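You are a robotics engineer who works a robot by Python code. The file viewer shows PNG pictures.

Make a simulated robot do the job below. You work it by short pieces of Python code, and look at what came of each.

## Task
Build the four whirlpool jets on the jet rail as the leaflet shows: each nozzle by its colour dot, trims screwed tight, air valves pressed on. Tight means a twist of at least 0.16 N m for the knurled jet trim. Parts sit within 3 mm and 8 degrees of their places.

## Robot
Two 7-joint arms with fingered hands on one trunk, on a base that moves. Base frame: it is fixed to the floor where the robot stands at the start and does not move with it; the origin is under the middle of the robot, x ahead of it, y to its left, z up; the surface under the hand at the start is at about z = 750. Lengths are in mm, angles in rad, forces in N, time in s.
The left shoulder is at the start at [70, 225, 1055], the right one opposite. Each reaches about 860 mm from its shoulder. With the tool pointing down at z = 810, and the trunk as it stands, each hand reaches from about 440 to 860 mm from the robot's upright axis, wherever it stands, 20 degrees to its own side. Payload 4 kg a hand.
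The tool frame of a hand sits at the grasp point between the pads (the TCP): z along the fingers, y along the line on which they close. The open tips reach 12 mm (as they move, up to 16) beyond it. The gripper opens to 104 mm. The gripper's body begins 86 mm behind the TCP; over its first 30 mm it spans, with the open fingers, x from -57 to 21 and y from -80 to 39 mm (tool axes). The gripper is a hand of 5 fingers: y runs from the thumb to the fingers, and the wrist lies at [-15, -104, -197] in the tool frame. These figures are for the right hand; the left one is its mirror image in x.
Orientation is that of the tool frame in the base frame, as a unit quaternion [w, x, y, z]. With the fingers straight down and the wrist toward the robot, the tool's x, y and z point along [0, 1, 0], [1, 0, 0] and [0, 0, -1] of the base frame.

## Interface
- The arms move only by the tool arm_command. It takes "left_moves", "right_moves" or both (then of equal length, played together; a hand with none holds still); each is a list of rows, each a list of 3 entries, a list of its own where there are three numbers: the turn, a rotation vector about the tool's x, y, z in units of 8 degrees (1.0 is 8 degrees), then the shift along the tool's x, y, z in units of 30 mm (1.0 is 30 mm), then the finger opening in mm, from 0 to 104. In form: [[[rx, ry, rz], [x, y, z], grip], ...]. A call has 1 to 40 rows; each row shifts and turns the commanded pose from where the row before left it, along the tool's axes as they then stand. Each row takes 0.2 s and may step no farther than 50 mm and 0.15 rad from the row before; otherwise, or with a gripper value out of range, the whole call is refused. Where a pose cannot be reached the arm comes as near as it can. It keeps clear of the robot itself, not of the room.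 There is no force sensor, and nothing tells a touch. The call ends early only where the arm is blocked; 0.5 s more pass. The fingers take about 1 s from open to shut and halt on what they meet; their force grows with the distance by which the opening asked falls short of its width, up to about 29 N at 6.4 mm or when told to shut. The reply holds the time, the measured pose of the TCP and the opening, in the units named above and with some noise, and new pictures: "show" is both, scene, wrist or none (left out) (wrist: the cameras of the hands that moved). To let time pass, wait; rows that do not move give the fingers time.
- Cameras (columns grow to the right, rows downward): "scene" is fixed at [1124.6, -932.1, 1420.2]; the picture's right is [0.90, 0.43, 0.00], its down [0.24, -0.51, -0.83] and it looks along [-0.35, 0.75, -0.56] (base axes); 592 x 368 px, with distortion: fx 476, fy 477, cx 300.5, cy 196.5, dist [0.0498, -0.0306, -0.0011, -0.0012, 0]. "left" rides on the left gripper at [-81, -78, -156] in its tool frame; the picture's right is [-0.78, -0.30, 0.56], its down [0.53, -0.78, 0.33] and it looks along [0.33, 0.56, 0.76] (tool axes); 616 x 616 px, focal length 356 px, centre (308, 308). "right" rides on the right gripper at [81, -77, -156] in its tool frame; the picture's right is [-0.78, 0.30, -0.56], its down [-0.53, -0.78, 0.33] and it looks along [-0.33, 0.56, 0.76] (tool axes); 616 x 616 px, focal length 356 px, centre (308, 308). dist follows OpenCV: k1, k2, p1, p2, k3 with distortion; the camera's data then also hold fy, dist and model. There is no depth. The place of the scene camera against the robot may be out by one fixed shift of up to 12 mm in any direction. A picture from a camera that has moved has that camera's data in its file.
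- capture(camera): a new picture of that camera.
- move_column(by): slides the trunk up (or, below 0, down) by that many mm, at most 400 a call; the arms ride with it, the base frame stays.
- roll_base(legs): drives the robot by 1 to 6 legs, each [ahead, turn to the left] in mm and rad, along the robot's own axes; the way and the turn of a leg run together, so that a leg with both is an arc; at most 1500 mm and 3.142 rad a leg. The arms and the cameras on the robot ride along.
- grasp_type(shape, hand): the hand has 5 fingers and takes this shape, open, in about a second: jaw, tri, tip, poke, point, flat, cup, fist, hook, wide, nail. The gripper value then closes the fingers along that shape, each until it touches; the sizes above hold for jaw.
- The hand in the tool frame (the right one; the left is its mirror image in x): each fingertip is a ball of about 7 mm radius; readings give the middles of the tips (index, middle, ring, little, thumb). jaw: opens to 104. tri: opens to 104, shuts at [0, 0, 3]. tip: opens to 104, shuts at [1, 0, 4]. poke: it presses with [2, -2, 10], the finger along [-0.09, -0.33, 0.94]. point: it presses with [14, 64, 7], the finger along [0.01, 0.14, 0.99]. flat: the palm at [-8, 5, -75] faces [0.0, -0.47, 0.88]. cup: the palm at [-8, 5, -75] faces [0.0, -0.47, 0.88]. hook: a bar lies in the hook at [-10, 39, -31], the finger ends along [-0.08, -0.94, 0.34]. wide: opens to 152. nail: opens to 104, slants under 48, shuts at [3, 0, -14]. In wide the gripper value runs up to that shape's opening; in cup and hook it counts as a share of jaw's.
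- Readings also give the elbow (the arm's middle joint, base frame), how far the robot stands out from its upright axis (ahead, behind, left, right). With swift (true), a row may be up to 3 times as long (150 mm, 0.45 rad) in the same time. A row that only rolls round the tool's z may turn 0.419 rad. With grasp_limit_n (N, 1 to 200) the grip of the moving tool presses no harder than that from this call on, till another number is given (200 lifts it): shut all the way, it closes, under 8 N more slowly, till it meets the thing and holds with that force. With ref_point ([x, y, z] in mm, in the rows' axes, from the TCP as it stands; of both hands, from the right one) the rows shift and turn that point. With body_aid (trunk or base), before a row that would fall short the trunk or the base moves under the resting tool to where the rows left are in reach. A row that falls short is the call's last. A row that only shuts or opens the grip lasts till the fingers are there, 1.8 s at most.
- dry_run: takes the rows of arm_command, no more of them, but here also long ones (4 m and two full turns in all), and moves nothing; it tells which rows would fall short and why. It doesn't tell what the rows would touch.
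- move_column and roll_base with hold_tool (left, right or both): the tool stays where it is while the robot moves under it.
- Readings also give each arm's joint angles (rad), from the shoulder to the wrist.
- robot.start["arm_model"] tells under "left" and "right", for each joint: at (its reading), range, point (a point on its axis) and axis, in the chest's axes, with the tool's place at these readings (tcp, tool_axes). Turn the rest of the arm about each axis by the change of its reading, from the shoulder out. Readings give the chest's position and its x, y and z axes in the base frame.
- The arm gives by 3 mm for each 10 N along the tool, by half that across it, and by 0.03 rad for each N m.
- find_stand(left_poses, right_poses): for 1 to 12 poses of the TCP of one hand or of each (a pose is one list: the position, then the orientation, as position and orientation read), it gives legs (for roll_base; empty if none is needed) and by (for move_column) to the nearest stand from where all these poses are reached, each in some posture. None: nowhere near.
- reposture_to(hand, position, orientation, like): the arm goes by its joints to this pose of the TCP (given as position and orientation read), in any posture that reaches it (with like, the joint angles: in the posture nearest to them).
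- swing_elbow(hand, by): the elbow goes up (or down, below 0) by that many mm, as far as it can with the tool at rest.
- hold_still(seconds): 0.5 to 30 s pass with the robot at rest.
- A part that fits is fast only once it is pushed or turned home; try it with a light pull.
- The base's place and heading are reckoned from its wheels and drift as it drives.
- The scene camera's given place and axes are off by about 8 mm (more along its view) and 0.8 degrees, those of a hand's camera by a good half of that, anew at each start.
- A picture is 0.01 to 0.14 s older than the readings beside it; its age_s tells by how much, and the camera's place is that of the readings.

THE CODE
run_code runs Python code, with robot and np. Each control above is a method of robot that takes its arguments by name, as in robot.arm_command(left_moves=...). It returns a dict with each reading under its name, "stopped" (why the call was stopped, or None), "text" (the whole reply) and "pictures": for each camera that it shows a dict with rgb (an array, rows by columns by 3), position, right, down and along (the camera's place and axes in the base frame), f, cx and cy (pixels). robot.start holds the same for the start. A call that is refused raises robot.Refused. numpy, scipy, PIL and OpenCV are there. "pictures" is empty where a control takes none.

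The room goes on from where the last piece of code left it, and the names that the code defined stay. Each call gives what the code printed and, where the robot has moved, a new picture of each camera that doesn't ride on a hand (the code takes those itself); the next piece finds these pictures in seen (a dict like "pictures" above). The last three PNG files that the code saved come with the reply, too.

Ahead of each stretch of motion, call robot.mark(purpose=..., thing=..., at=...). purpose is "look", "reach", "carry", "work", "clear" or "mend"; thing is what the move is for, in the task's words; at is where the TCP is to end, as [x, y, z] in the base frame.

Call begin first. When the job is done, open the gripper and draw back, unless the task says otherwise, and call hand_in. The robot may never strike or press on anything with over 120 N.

Request:
begin()

```text
The code runs in /workdir/runs/start0.
time: 0.0
left_position: [604.1, 90.1, 985.3]
left_orientation: [-0.001, 0.707, 0.707, -0.001]
left_grip_width: 103.4
left_shape: jaw
left_fingertips: [[-6.1, 57.6, 3.4], [11.2, 59.3, 4.1], [27.9, 60.0, -0.2], [43.3, 57.3, -19.1], [0.2, -59.3, 2.9]]
left_joint angles: [1.185, 0.168, -0.565, 1.651, 0.454, -2.009, 0.639]
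left_elbow: [380.7, 267.4, 947.4]
right_position: [477.1, -352.5, 1031.2]
right_orientation: [0.0, 0.707, 0.708, 0.0]
right_grip_width: 103.6
right_shape: jaw
right_fingertips: [[6.0, 57.8, 3.0], [-10.2, 58.6, 3.2], [-28.3, 58.8, -0.2], [-42.8, 57.1, -18.5], [0.7, -59.2, 1.1]]
right_joint angles: [-0.058, 2.065, 0.33, 2.016, 1.754, -1.033, 0.646]
right_elbow: [95.6, -513.2, 1215.2]
trunk travel left (down, up): [-550.0, 390.0]
robot x, y, heading: [1.2, -2.0, 0.001]
stands out: [680.0, 270.0, 339.0, 593.0]
chest position: [-0.0, -0.1, 1055.1]
chest axes: [[1.0, 0.0, -0.0002], [0.0, 1.0, 0.0001], [0.0002, -0.0001, 1.0]]
at 0 s; pictures: scene
```

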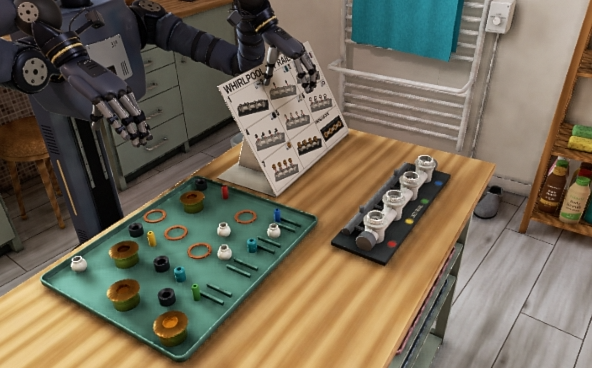

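```python
from PIL import Image
import cv2
print(robot.start.keys())
print(robot.start['arm_model'])
for c in ['scene','left','right']:
    r=robot.capture(camera=c)
    p=r['pictures'][c]
    print(c,{k:v for k,v in p.items() if k!='rgb'},p['rgb'].shape)
    im=Image.fromarray(p['rgb'])
    im=im.resize((im.width*2,im.height*2),Image.LANCZOS)
    im.save(c+'.png')
print(r['text'])
```

```text
dict_keys(['stopped', 'text', 'time', 'left_position', 'left_orientation', 'left_grip_width', 'left_shape', 'left_fingertips', 'left_joint angles', 'left_elbow', 'right_position', 'right_orientation', 'right_grip_width', 'right_shape', 'right_fingertips', 'right_joint angles', 'right_elbow', 'trunk travel left (down, up)', 'robot x, y, heading', 'stands out', 'chest position', 'chest axes', 'pictures', 'arm_model'])
{'left': {'at': [1.18578, 0.16842, -0.56584, 1.65038, 0.45379, -2.0087, 0.63931], 'range': [[-1.15192, 2.96706], [-0.40143, 2.56563], [-2.56563, 2.56563], [0.03491, 2.51327], [-2.86234, 2.86234], [-2.00713, 2.00713], [-3.00197, 3.00197]], 'point': [[69.8, 155.1, 0.1], [69.8, 225.1, 0.0], [160.3, 241.7, -36.6], [379.4, 269.9, -107.1], [430.6, 218.8, -36.3], [499.3, 104.9, 127.2], [532.4, 105.0, 83.3]], 'axis': [[0.0, -1.0, 0.0001], [0.3753, 0.0001, 0.9269], [-0.9138, -0.1676, 0.3701], [-0.0701, -0.8323, -0.5499], [-0.3262, 0.5401, -0.7758], [-0.4762, -0.8029, -0.3587], [-0.6013, -0.0004, 0.799]], 'slides': [False, False, False, False, False, False, False], 'tcp': [603.7, 90.0, -70.1], 'tool_axes': [[-0.0008, 1.0, -0.0001], [1.0, 0.0008, -0.0007], [-0.0007, -0.0001, -1.0]]}, 'right': {'at': [-0.05794, 2.06438, 0.32952, 2.01568, 1.75475, -1.03289, 0.64525], 'range': [[-1.15192, 2.96706], [-0.40143, 2.56563], [-2.56563, 2.56563], [0.03491, 2.51327], [-2.86234, 2.86234], [-2.00713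, 2.00713], [-3.00197, 3.00197]], 'point': [[69.8, -154.9, 0.1], [69.8, -224.9, 0.1], [72.5, -312.0, 47.0], [98.1, -512.4, 160.8], [191.7, -475.6, 171.7], [372.1, -366.5, 172.5], [405.2, -366.5, 128.6]], 'axis': [[0.0, -1.0, 0.0001], [-0.9983, 0.0, 0.0577], [0.0274, -0.8805, 0.4732], [-0.2749, 0.4485, 0.8505], [0.8557, 0.5174, 0.0038], [0.4813, -0.7986, 0.3615], [0.6016, 0.001, -0.7988]], 'slides': [False, False, False, False, False, False, False], 'tcp': [476.5, -351.3, -24.7], 'tool_axes': [[-0.0011, 1.0, 0.0004], [1.0, 0.0011, -0.0002], [-0.0002, 0.0004, -1.0]]}}
scene {'position': array([1124.6, -932.1, 1420.2]), 'right': array([0.9043, 0.4268, 0.    ]), 'down': array([ 0.2394, -0.5072, -0.8279]), 'along': array([-0.3534,  0.7487, -0.5609]), 'f': 476.0, 'cx': 300.5, 'cy': 196.5, 'fy': 477.0, 'dist': array([ 0.0498, -0.0306, -0.0011, -0.0012,  0.    ]), 'model': 'radial', 'age_s': 0.053} (368, 592, 3)
left {'position': array([ 524.5,    9.4, 1141.6]), 'right': array([-0.2954, -0.7752, -0.5585]), 'down': array([-0.7763,  0.5355, -0.3327]), 'along': array([ 0.557 ,  0.3352, -0.7598]), 'f': 355.6, 'cx': 308.0, 'cy': 308.0, 'age_s': 0.04} (616, 616, 3)
right {'position': array([ 400.7, -271.4, 1184.8]), 'right': array([ 0.2958, -0.777 ,  0.5557]), 'down': array([-0.7768, -0.5343, -0.3335]), 'along': array([ 0.5559, -0.3331, -0.7616]), 'f': 355.6, 'cx': 308.0, 'cy': 308.0, 'age_s': 0.035} (616, 616, 3)
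taken
at 0 s; pictures: scene.png, left.png, right.png
```

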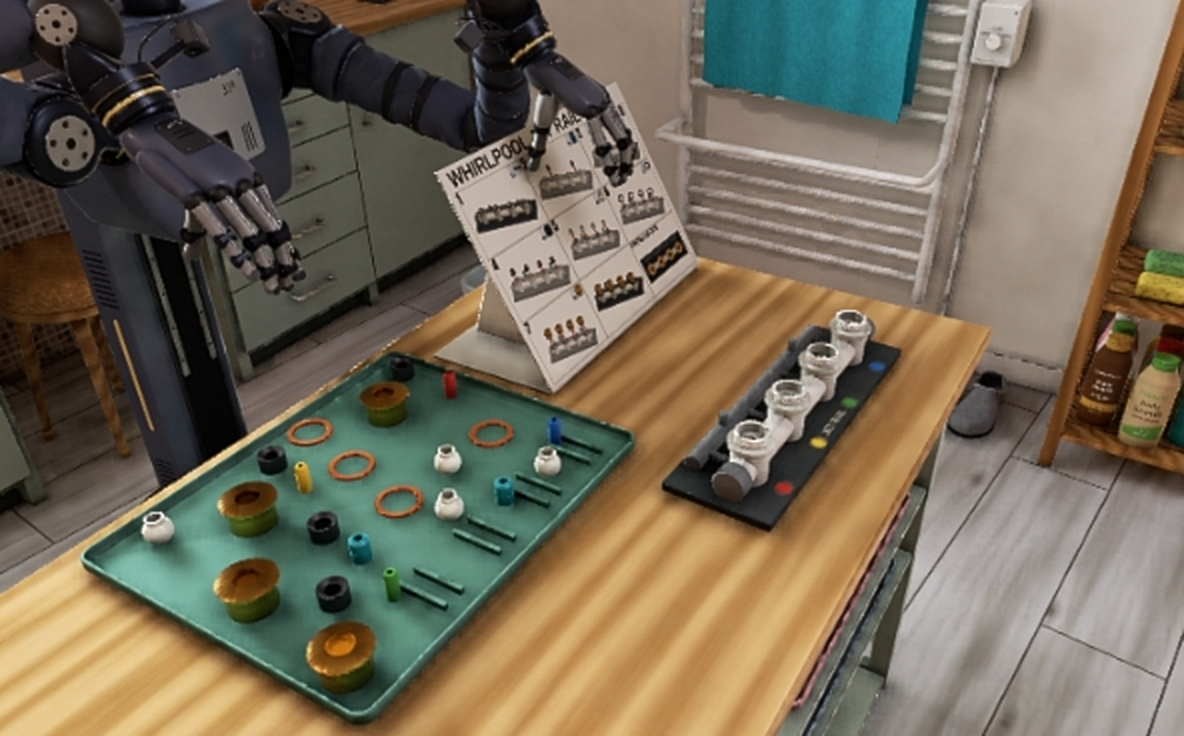

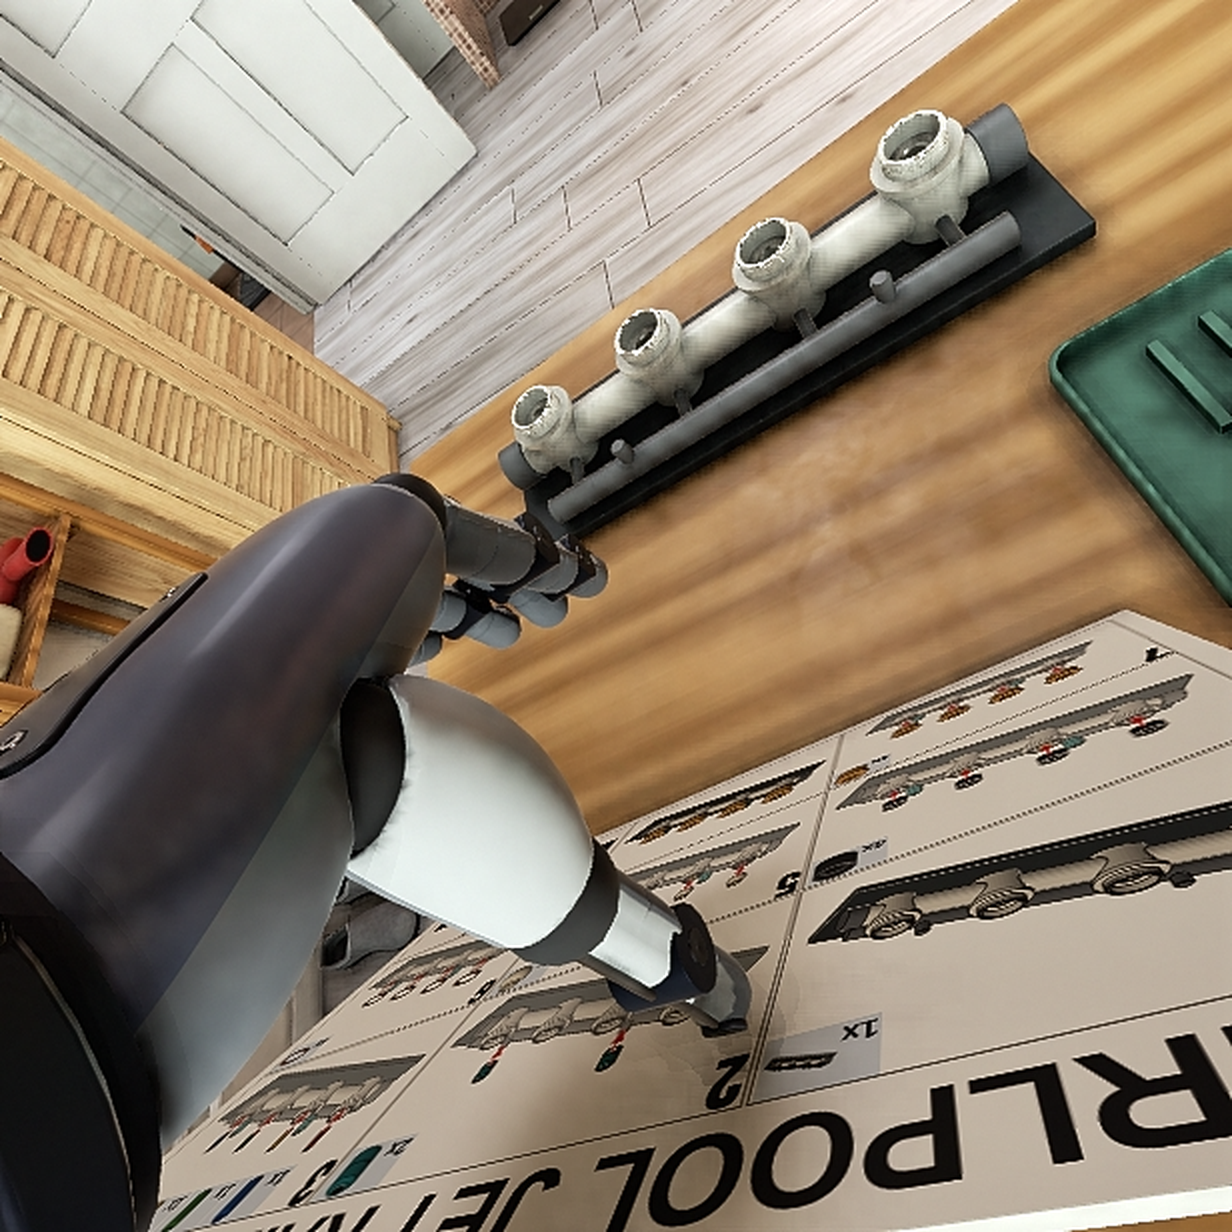

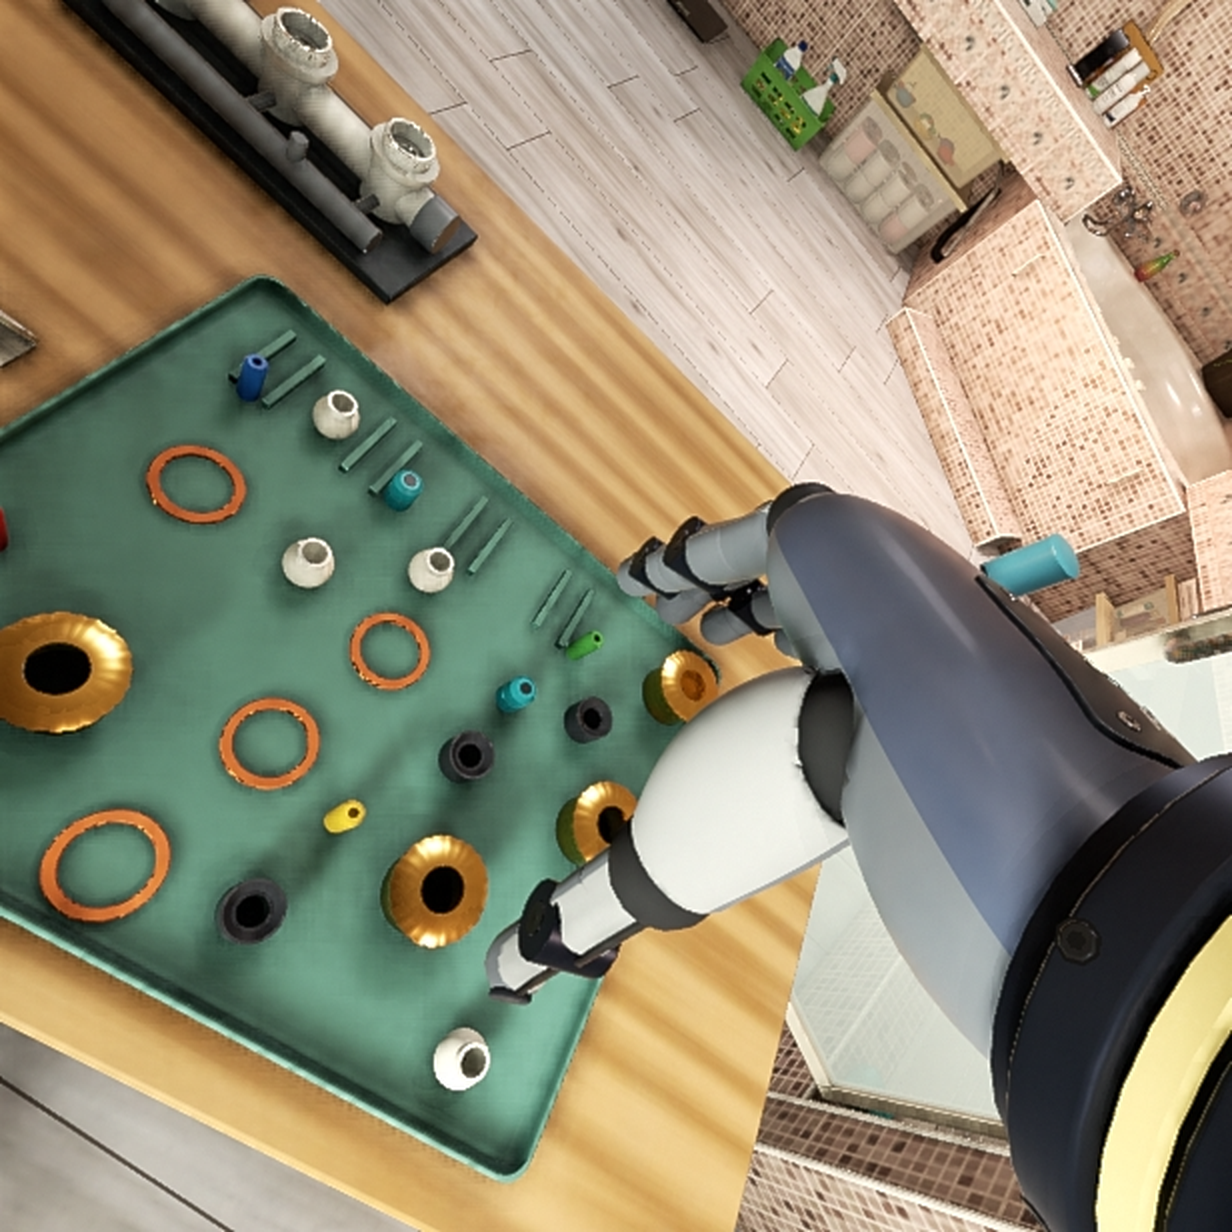

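```python
import pickle
from scipy.spatial.transform import Rotation as Rot
def cap(c,n=1):
    ims=[];ps=[]
    for i in range(n):
        p=robot.capture(camera=c)['pictures'][c]; ims.append(p['rgb'].astype(np.float32)); ps.append(p)
    q=dict(ps[-1]); q['rgb']=np.clip(np.mean(ims,0)+.5,0,255).astype(np.uint8)
    for k in ['position','right','down','along']: q[k]=np.mean([np.array(p[k],float) for p in ps],0)
    return q
def proj(p,X):
    X=np.atleast_2d(np.array(X,float))-p['position']
    x=X@p['right'];y=X@p['down'];z=X@p['along']
    x=x/z;y=y/z
    if 'dist' in p and p['dist'] is not None:
        k1,k2,p1,p2,k3=p['dist'];r2=x*x+y*y
        f=1+k1*r2+k2*r2*r2+k3*r2**3
        x,y=x*f+2*p1*x*y+p2*(r2+2*x*x), y*f+p1*(r2+2*y*y)+2*p2*x*y
    return np.stack([p['f']*x+p['cx'],p.get('fy',p['f'])*y+p['cy']],1)
def ray(p,u,v):
    x=(u-p['cx'])/p['f'];y=(v-p['cy'])/p.get('fy',p['f'])
    if 'dist' in p and p['dist'] is not None:
        k1,k2,p1,p2,k3=p['dist'];x0,y0=x,y
        for i in range(10):
            r2=x*x+y*y;f=1+k1*r2+k2*r2*r2+k3*r2**3
            x=(x0-2*p1*x*y-p2*(r2+2*x*x))/f;y=(y0-p1*(r2+2*y*y)-2*p2*x*y)/f
    d=x*p['right']+y*p['down']+p['along'];return d/np.linalg.norm(d)
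def onz(p,u,v,z):
    d=ray(p,u,v);return p['position']+d*(z-p['position'][2])/d[2]
def tri(obs):
    A=np.zeros((3,3));b=np.zeros(3)
    for p,u,v in obs:
        d=ray(p,u,v);M=np.eye(3)-np.outer(d,d);A+=M;b+=M@p['position']
    X=np.linalg.solve(A,b)
    return X,[np.round(proj(p,X)[0]-[u,v],1) for p,u,v in obs]
def crop(p,x0,y0,x1,y1,s,name):
    im=Image.fromarray(p['rgb'][y0:y1,x0:x1]).resize(((x1-x0)*s,(y1-y0)*s),Image.BICUBIC);im.save(name)
np.set_printoptions(precision=2,suppress=True,linewidth=160)
S0=cap('scene',8);L0=cap('left',8);R0=cap('right',8)
crop(S0,205,30,365,210,7,'a.png')
# leaflet corners from scene
print(onz(S0,277,196,750),onz(S0,349,134,750))
print(tri([(S0,277,196),(L0,563,305)]))
crop(L0,60,290,616,616,3,'b.png')
```

```text
[647.97 -60.7  750.  ] [691.21 339.14 750.  ]
(array([646.2 , -64.72, 751.08]), [array([-1.4,  0.3]), array([-4.1, -1.4])])
at 0 s; pictures: a.png, b.png
```

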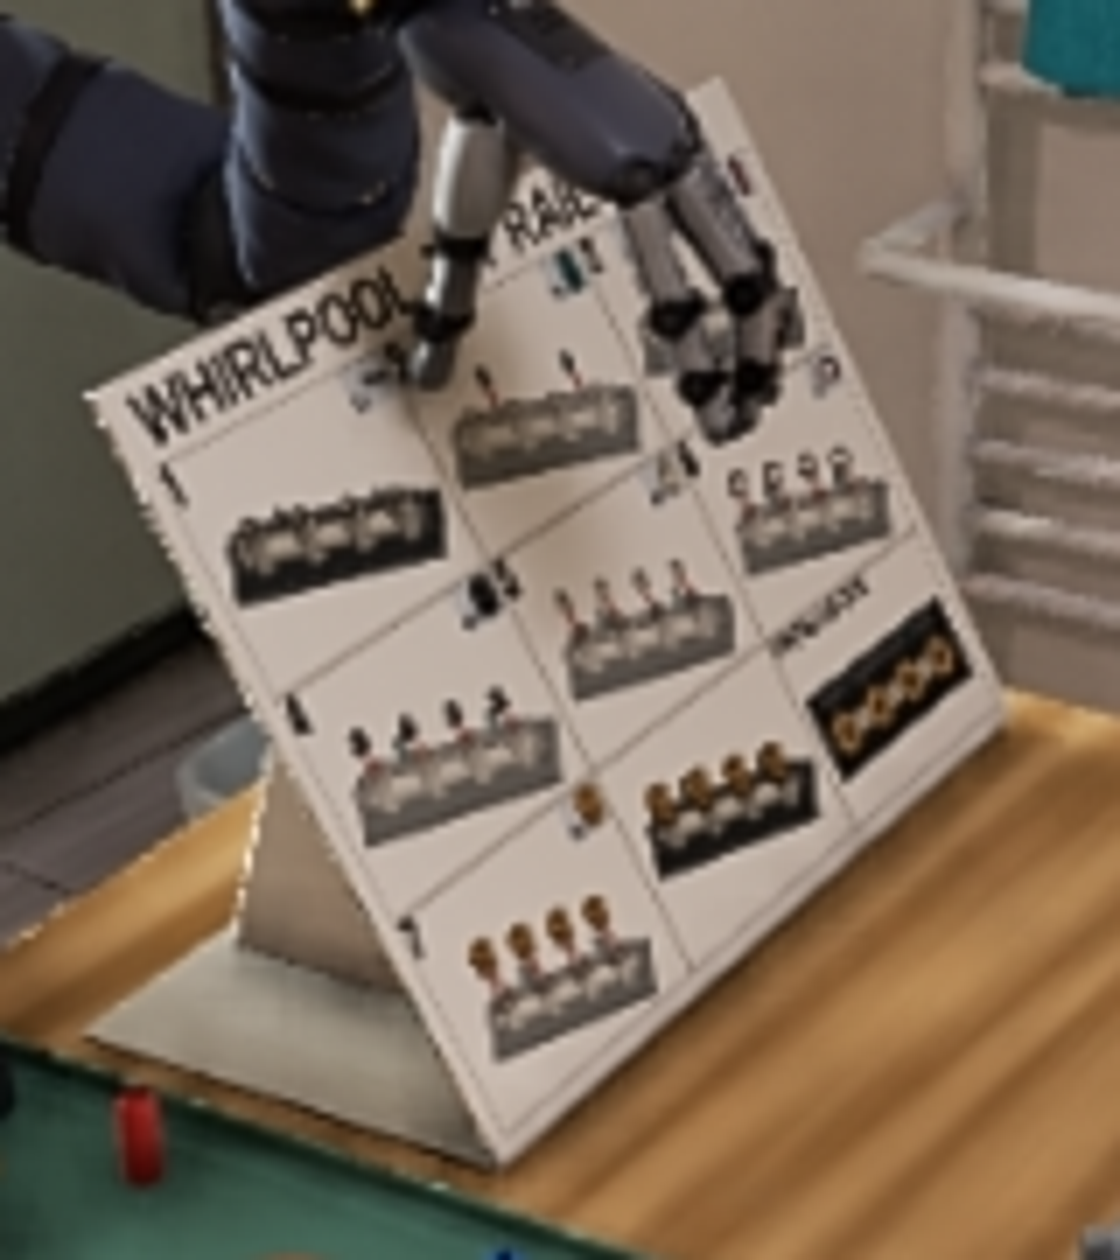

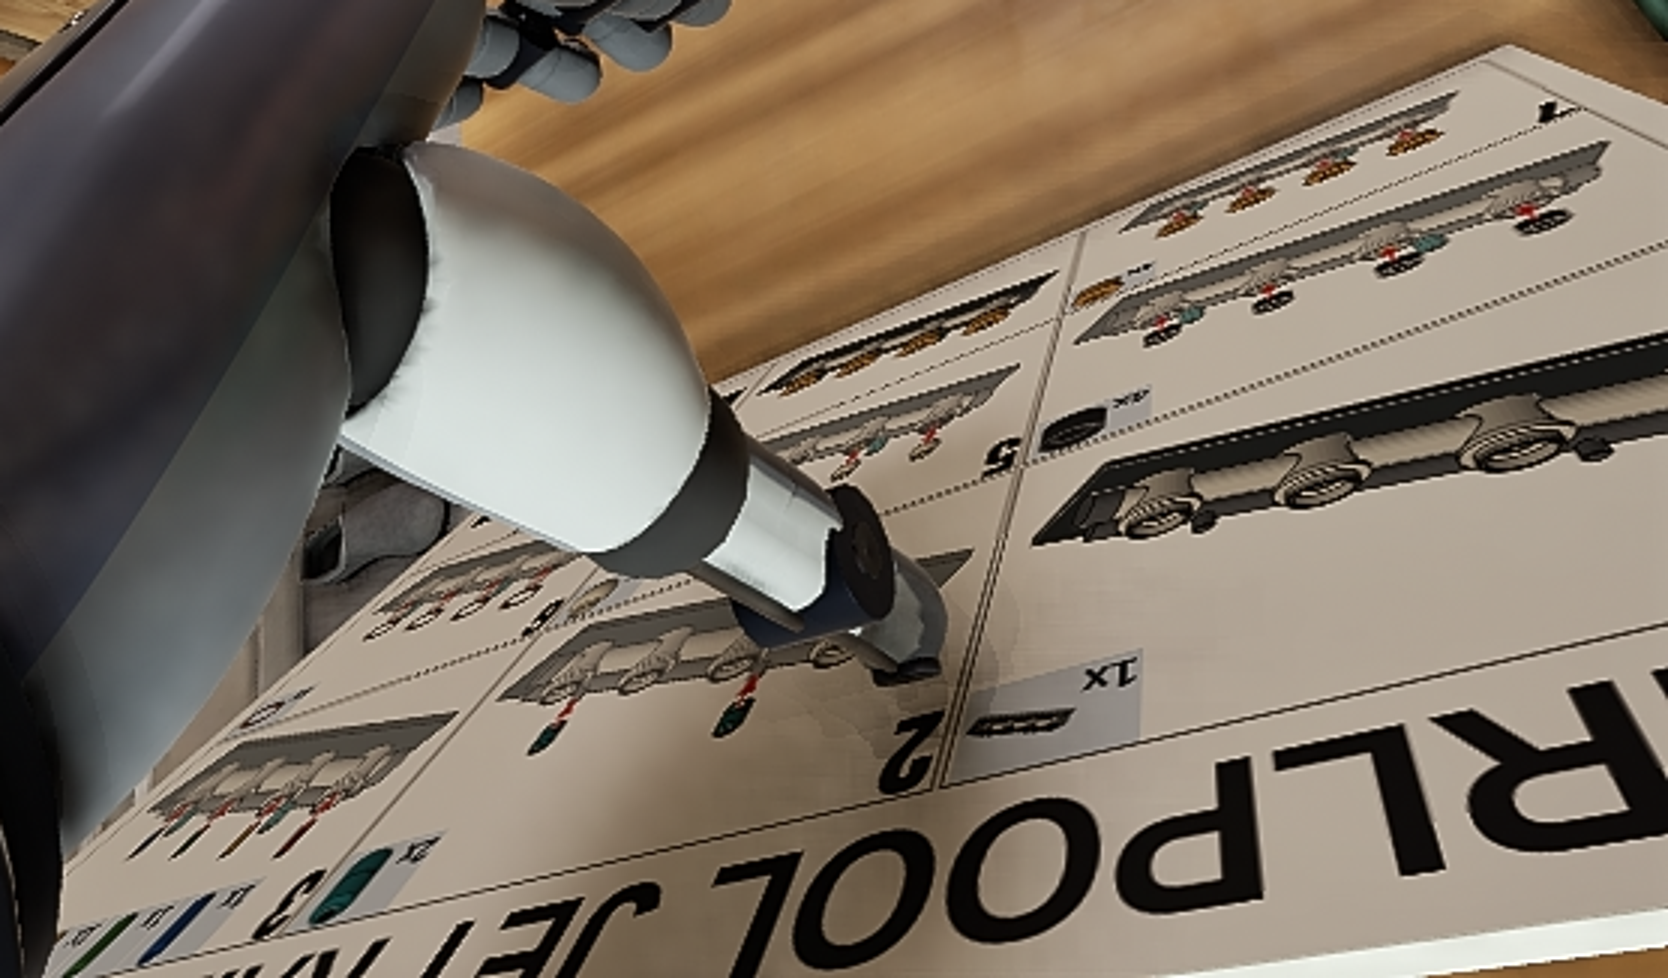

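```python
from scipy.optimize import least_squares
cs=np.array([[205+500/7-.5,30+1168/7-.5],[205+1005/7-.5,30+725/7-.5],[205+720/7-.5,30+76/7-.5],[205+84/7-.5,30+395/7-.5]])
def corners(x):
    o=np.array([x[0],x[1],752.]);a=x[2];t=x[3]
    e1=np.array([np.cos(a),np.sin(a),0]);n=np.array([-np.sin(a),np.cos(a),0]);e2=n*np.cos(t)+np.array([0,0,np.sin(t)])
    return np.array([o,o+e1*x[4],o+e1*x[4]+e2*x[5],o+e2*x[5]]),e1,e2
s=least_squares(lambda x:(proj(S0,corners(x)[0])-cs).ravel(),[647,-60,1.45,1.0,400,300]);print(s.x,s.fun);LC,e1,e2=corners(s.x);print(LC)
def rectify(p,o,e1,e2,w,h,sc):
    uu,vv=np.meshgrid(np.arange(int(w*sc))/sc,np.arange(int(h*sc))/sc)
    X=o+uu[...,None]*e1+vv[...,None]*e2
    uv=proj(p,X.reshape(-1,3)).reshape(*uu.shape,2).astype(np.float32)
    return cv2.remap(p['rgb'],uv[...,0],uv[...,1],cv2.INTER_CUBIC)
Image.fromarray(rectify(L0,LC[3]+e2*10-e1*10,e1,-e2,s.x[4]+30,s.x[5]+20,3.5)).save('a.png')
Image.fromarray(rectify(S0,LC[3]+e2*10-e1*10,e1,-e2,s.x[4]+30,s.x[5]+20,3.5)).save('b.png')
```

```text
[647.45 -67.95   1.47   1.04 413.56 299.85] [-0.5   0.41  0.52 -0.42 -0.55  0.36  0.51 -0.36]
[[ 647.45  -67.95  752.  ]
 [ 688.14  343.6   752.  ]
 [ 536.08  358.63 1010.  ]
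 [ 495.39  -52.92 1010.  ]]
at 0 s; pictures: a.png, b.png
```

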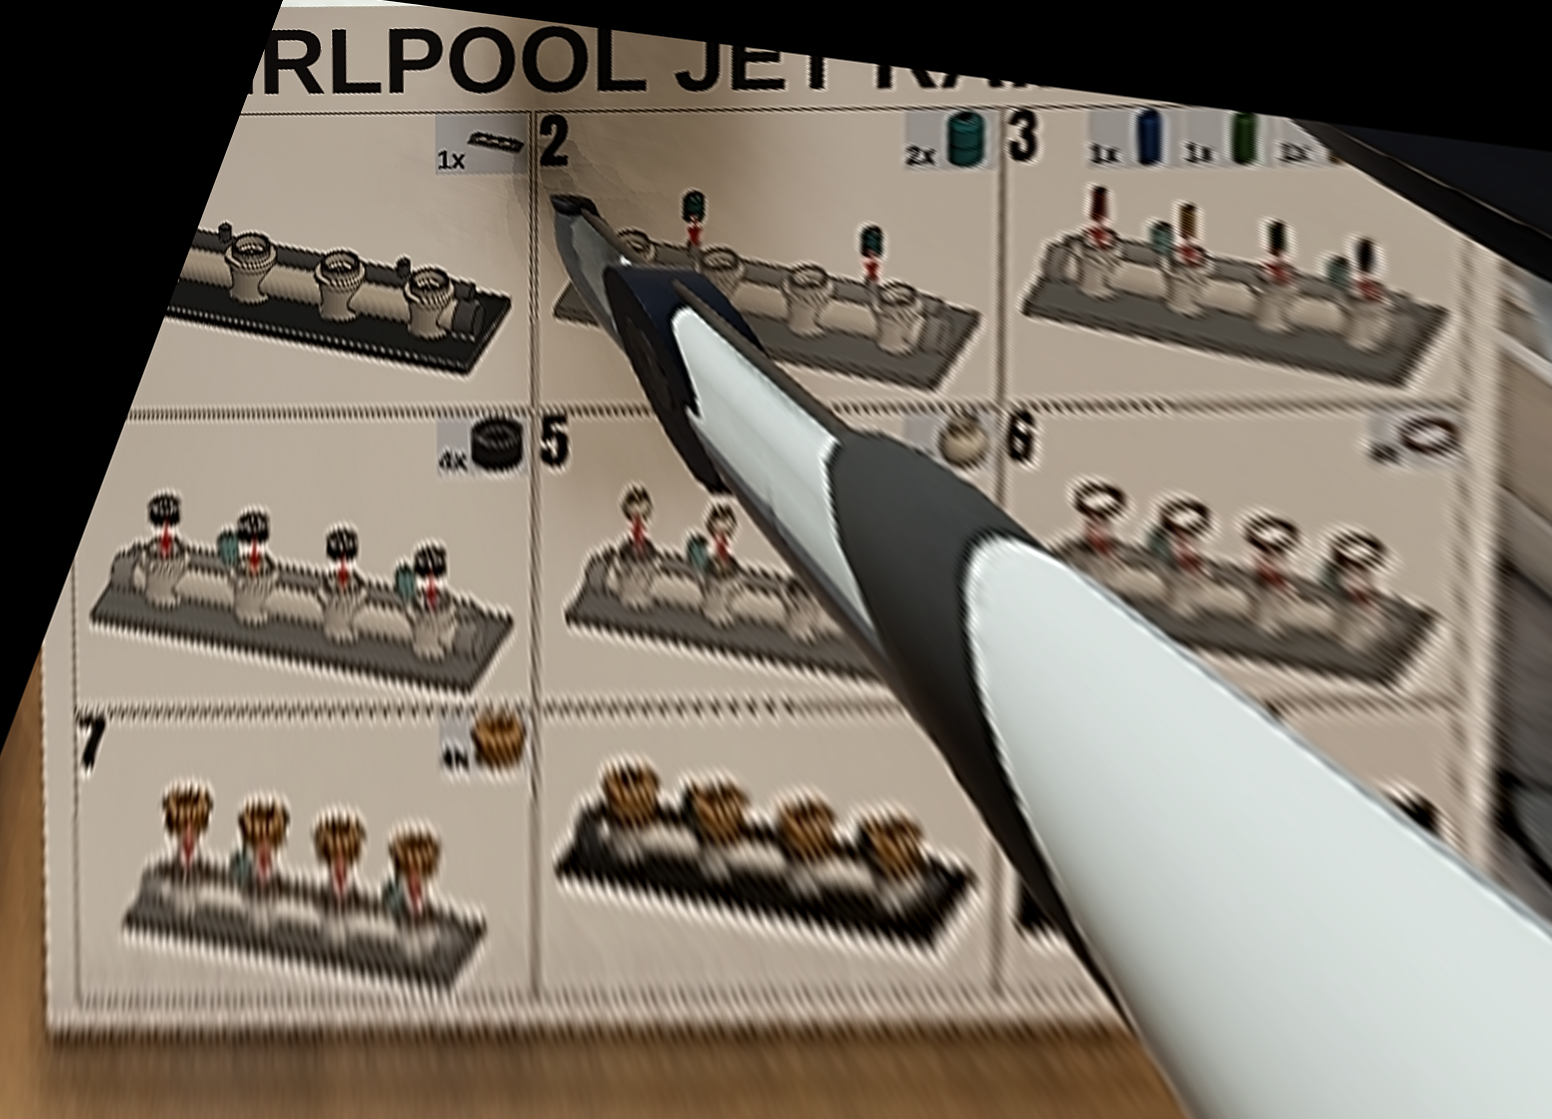

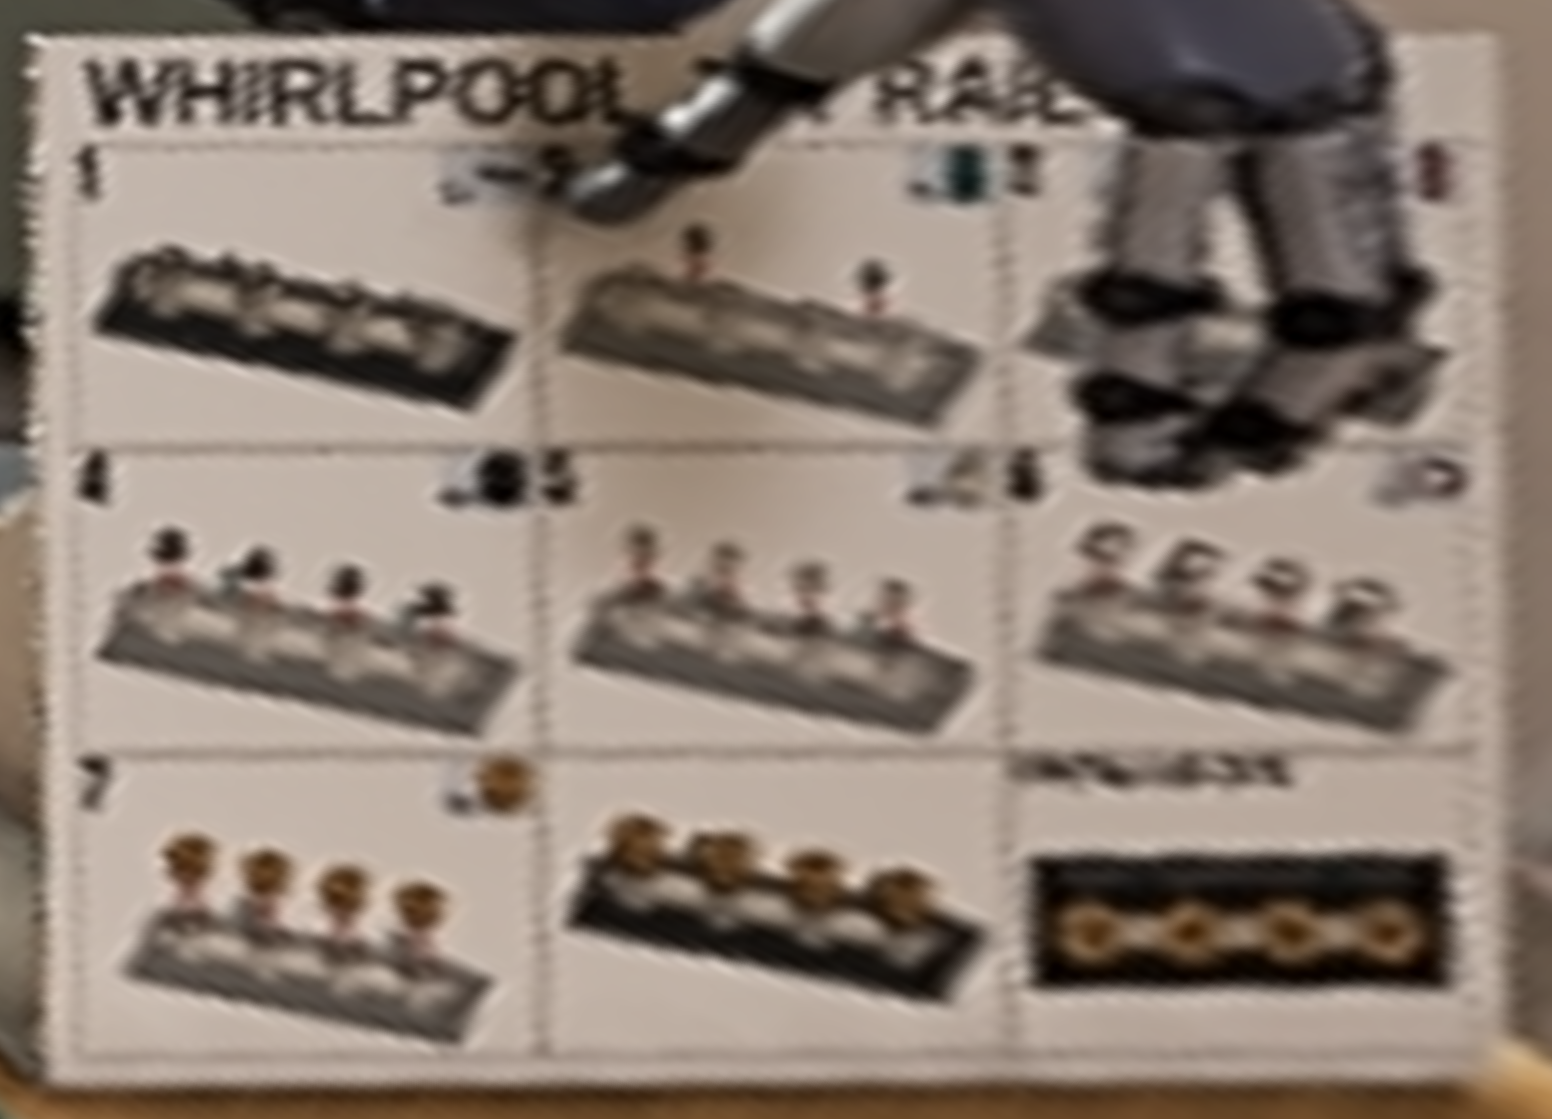

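```python
crop(L0,240,40,560,280,5,'a.png')
crop(S0,320,140,470,275,9,'b.png')
crop(R0,20,0,260,170,6,'c.png')
```

```text
at 0 s; pictures: a.png, b.png, c.png
```

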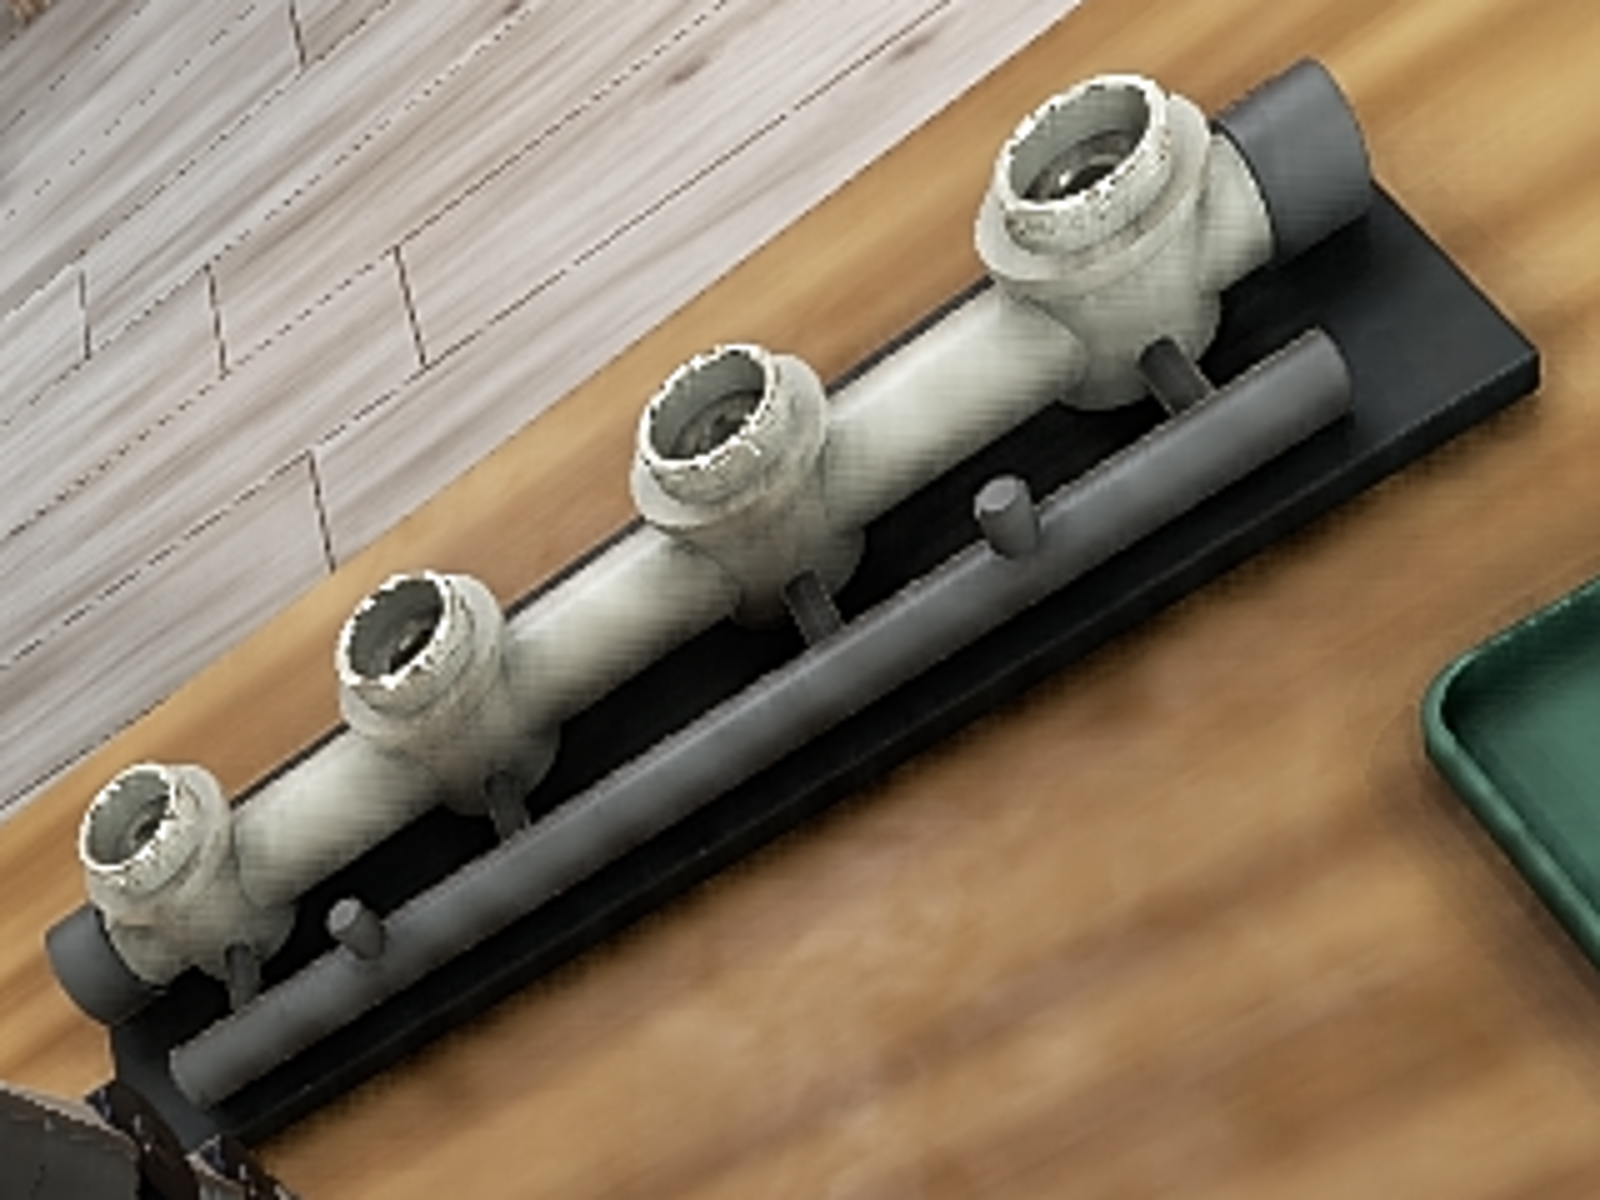

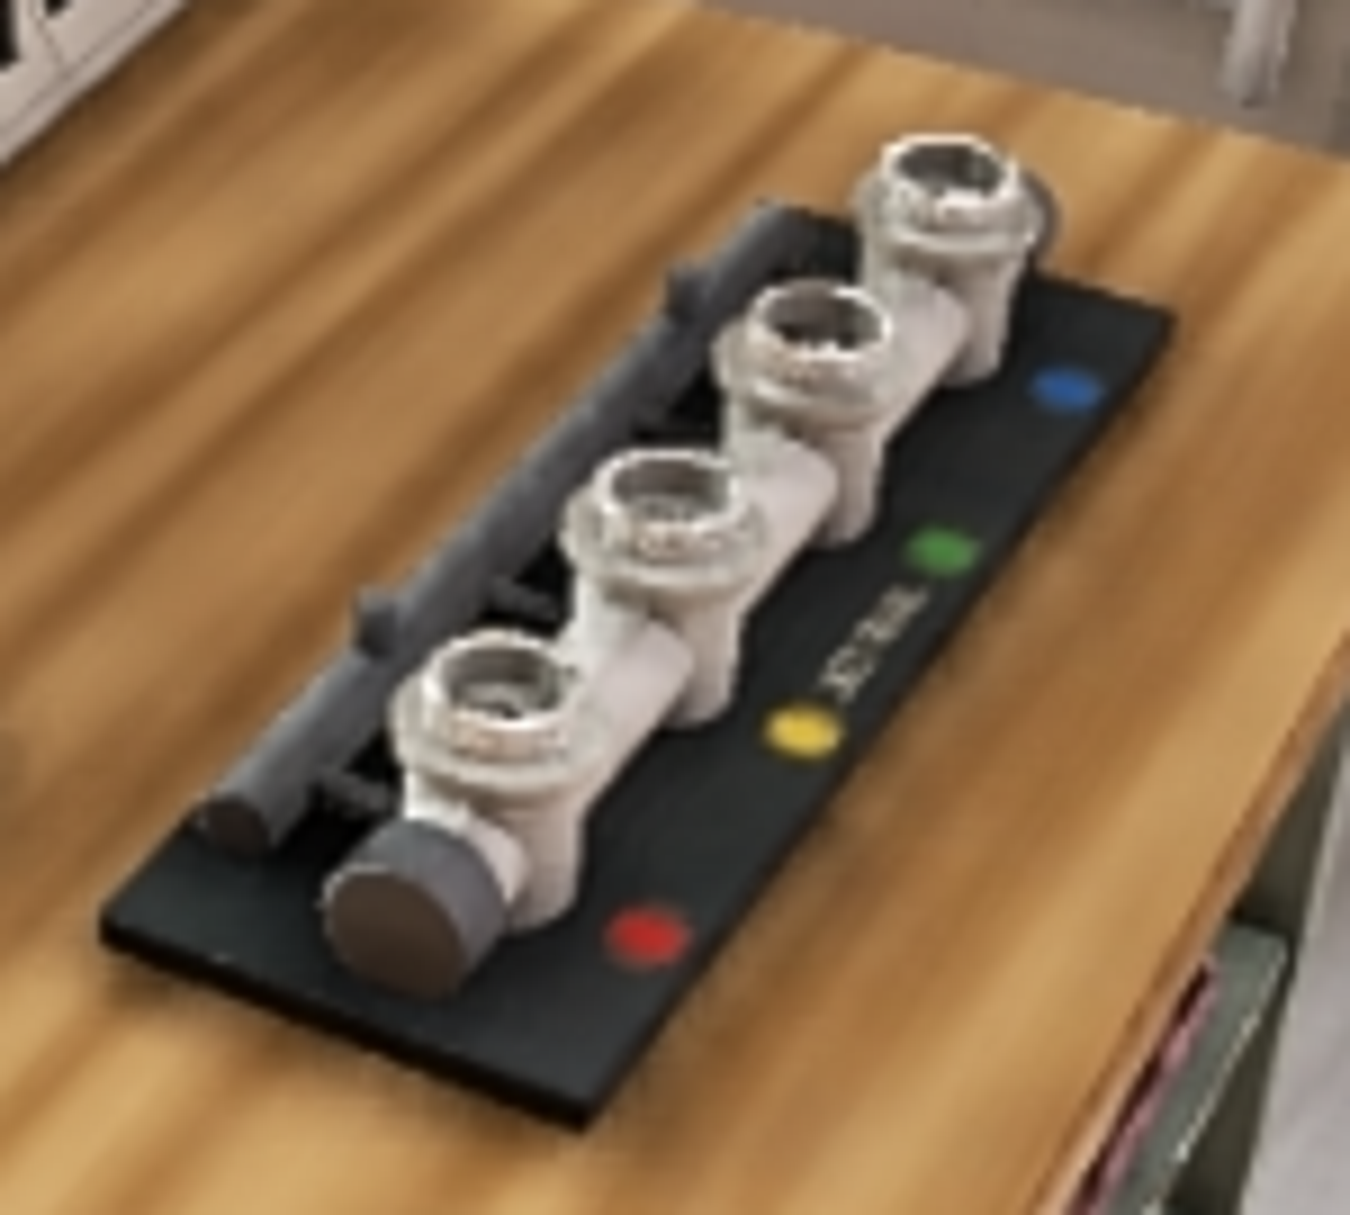

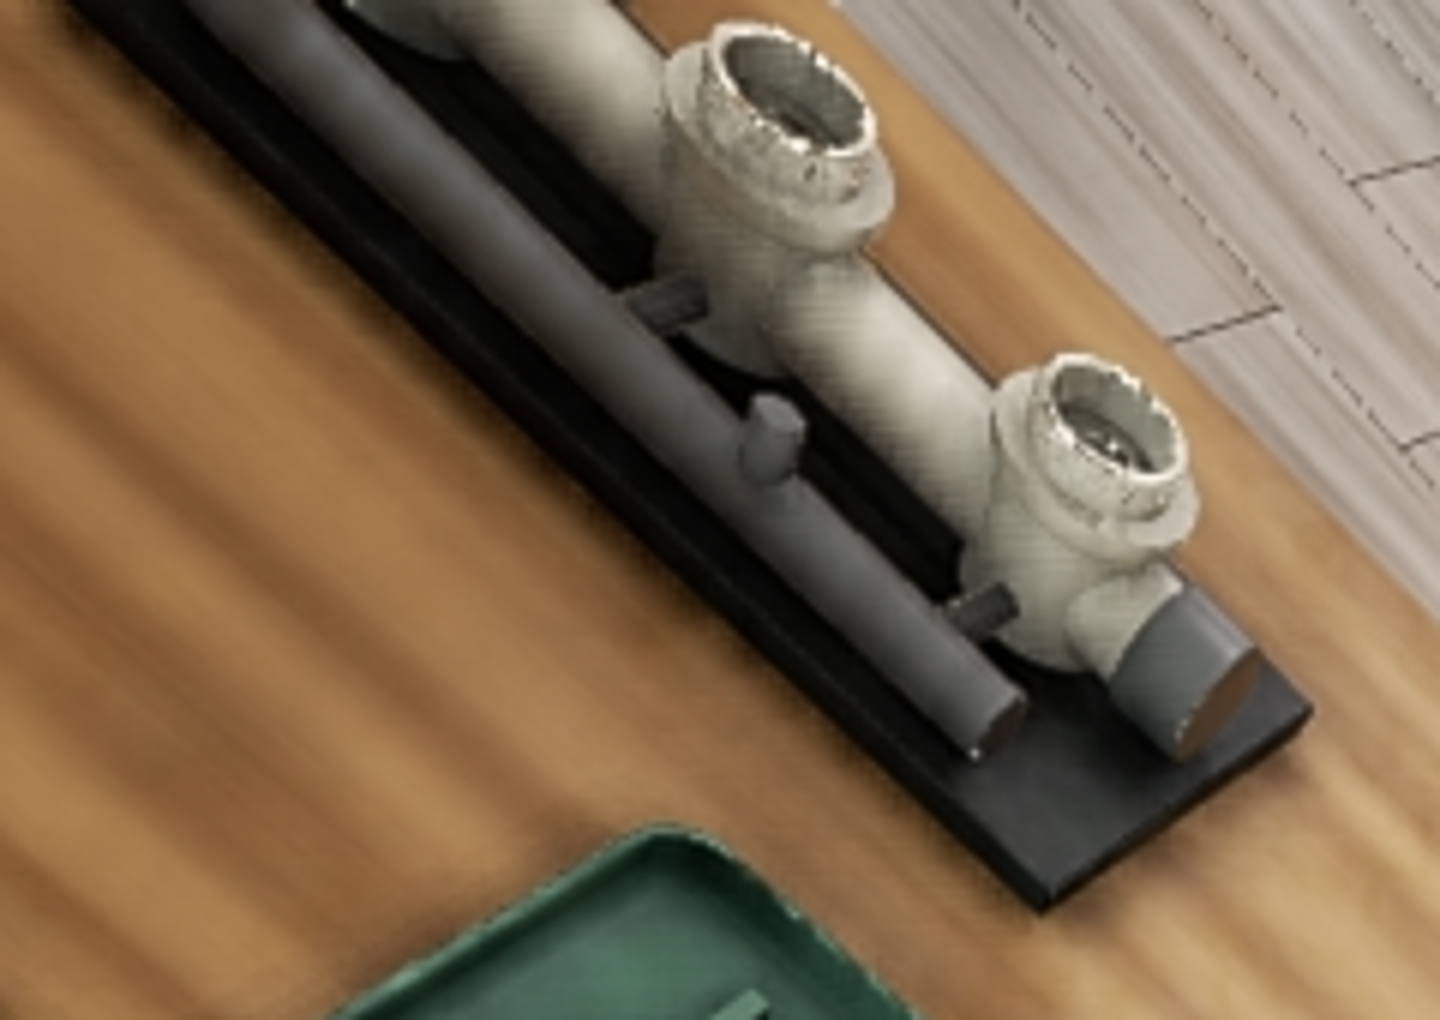

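```python
crop(S0,30,165,330,368,6,'a.png')
crop(R0,0,130,370,370,5,'b.png')
crop(R0,0,330,370,600,5,'c.png')
```

```text
at 0 s; pictures: a.png, b.png, c.png
```

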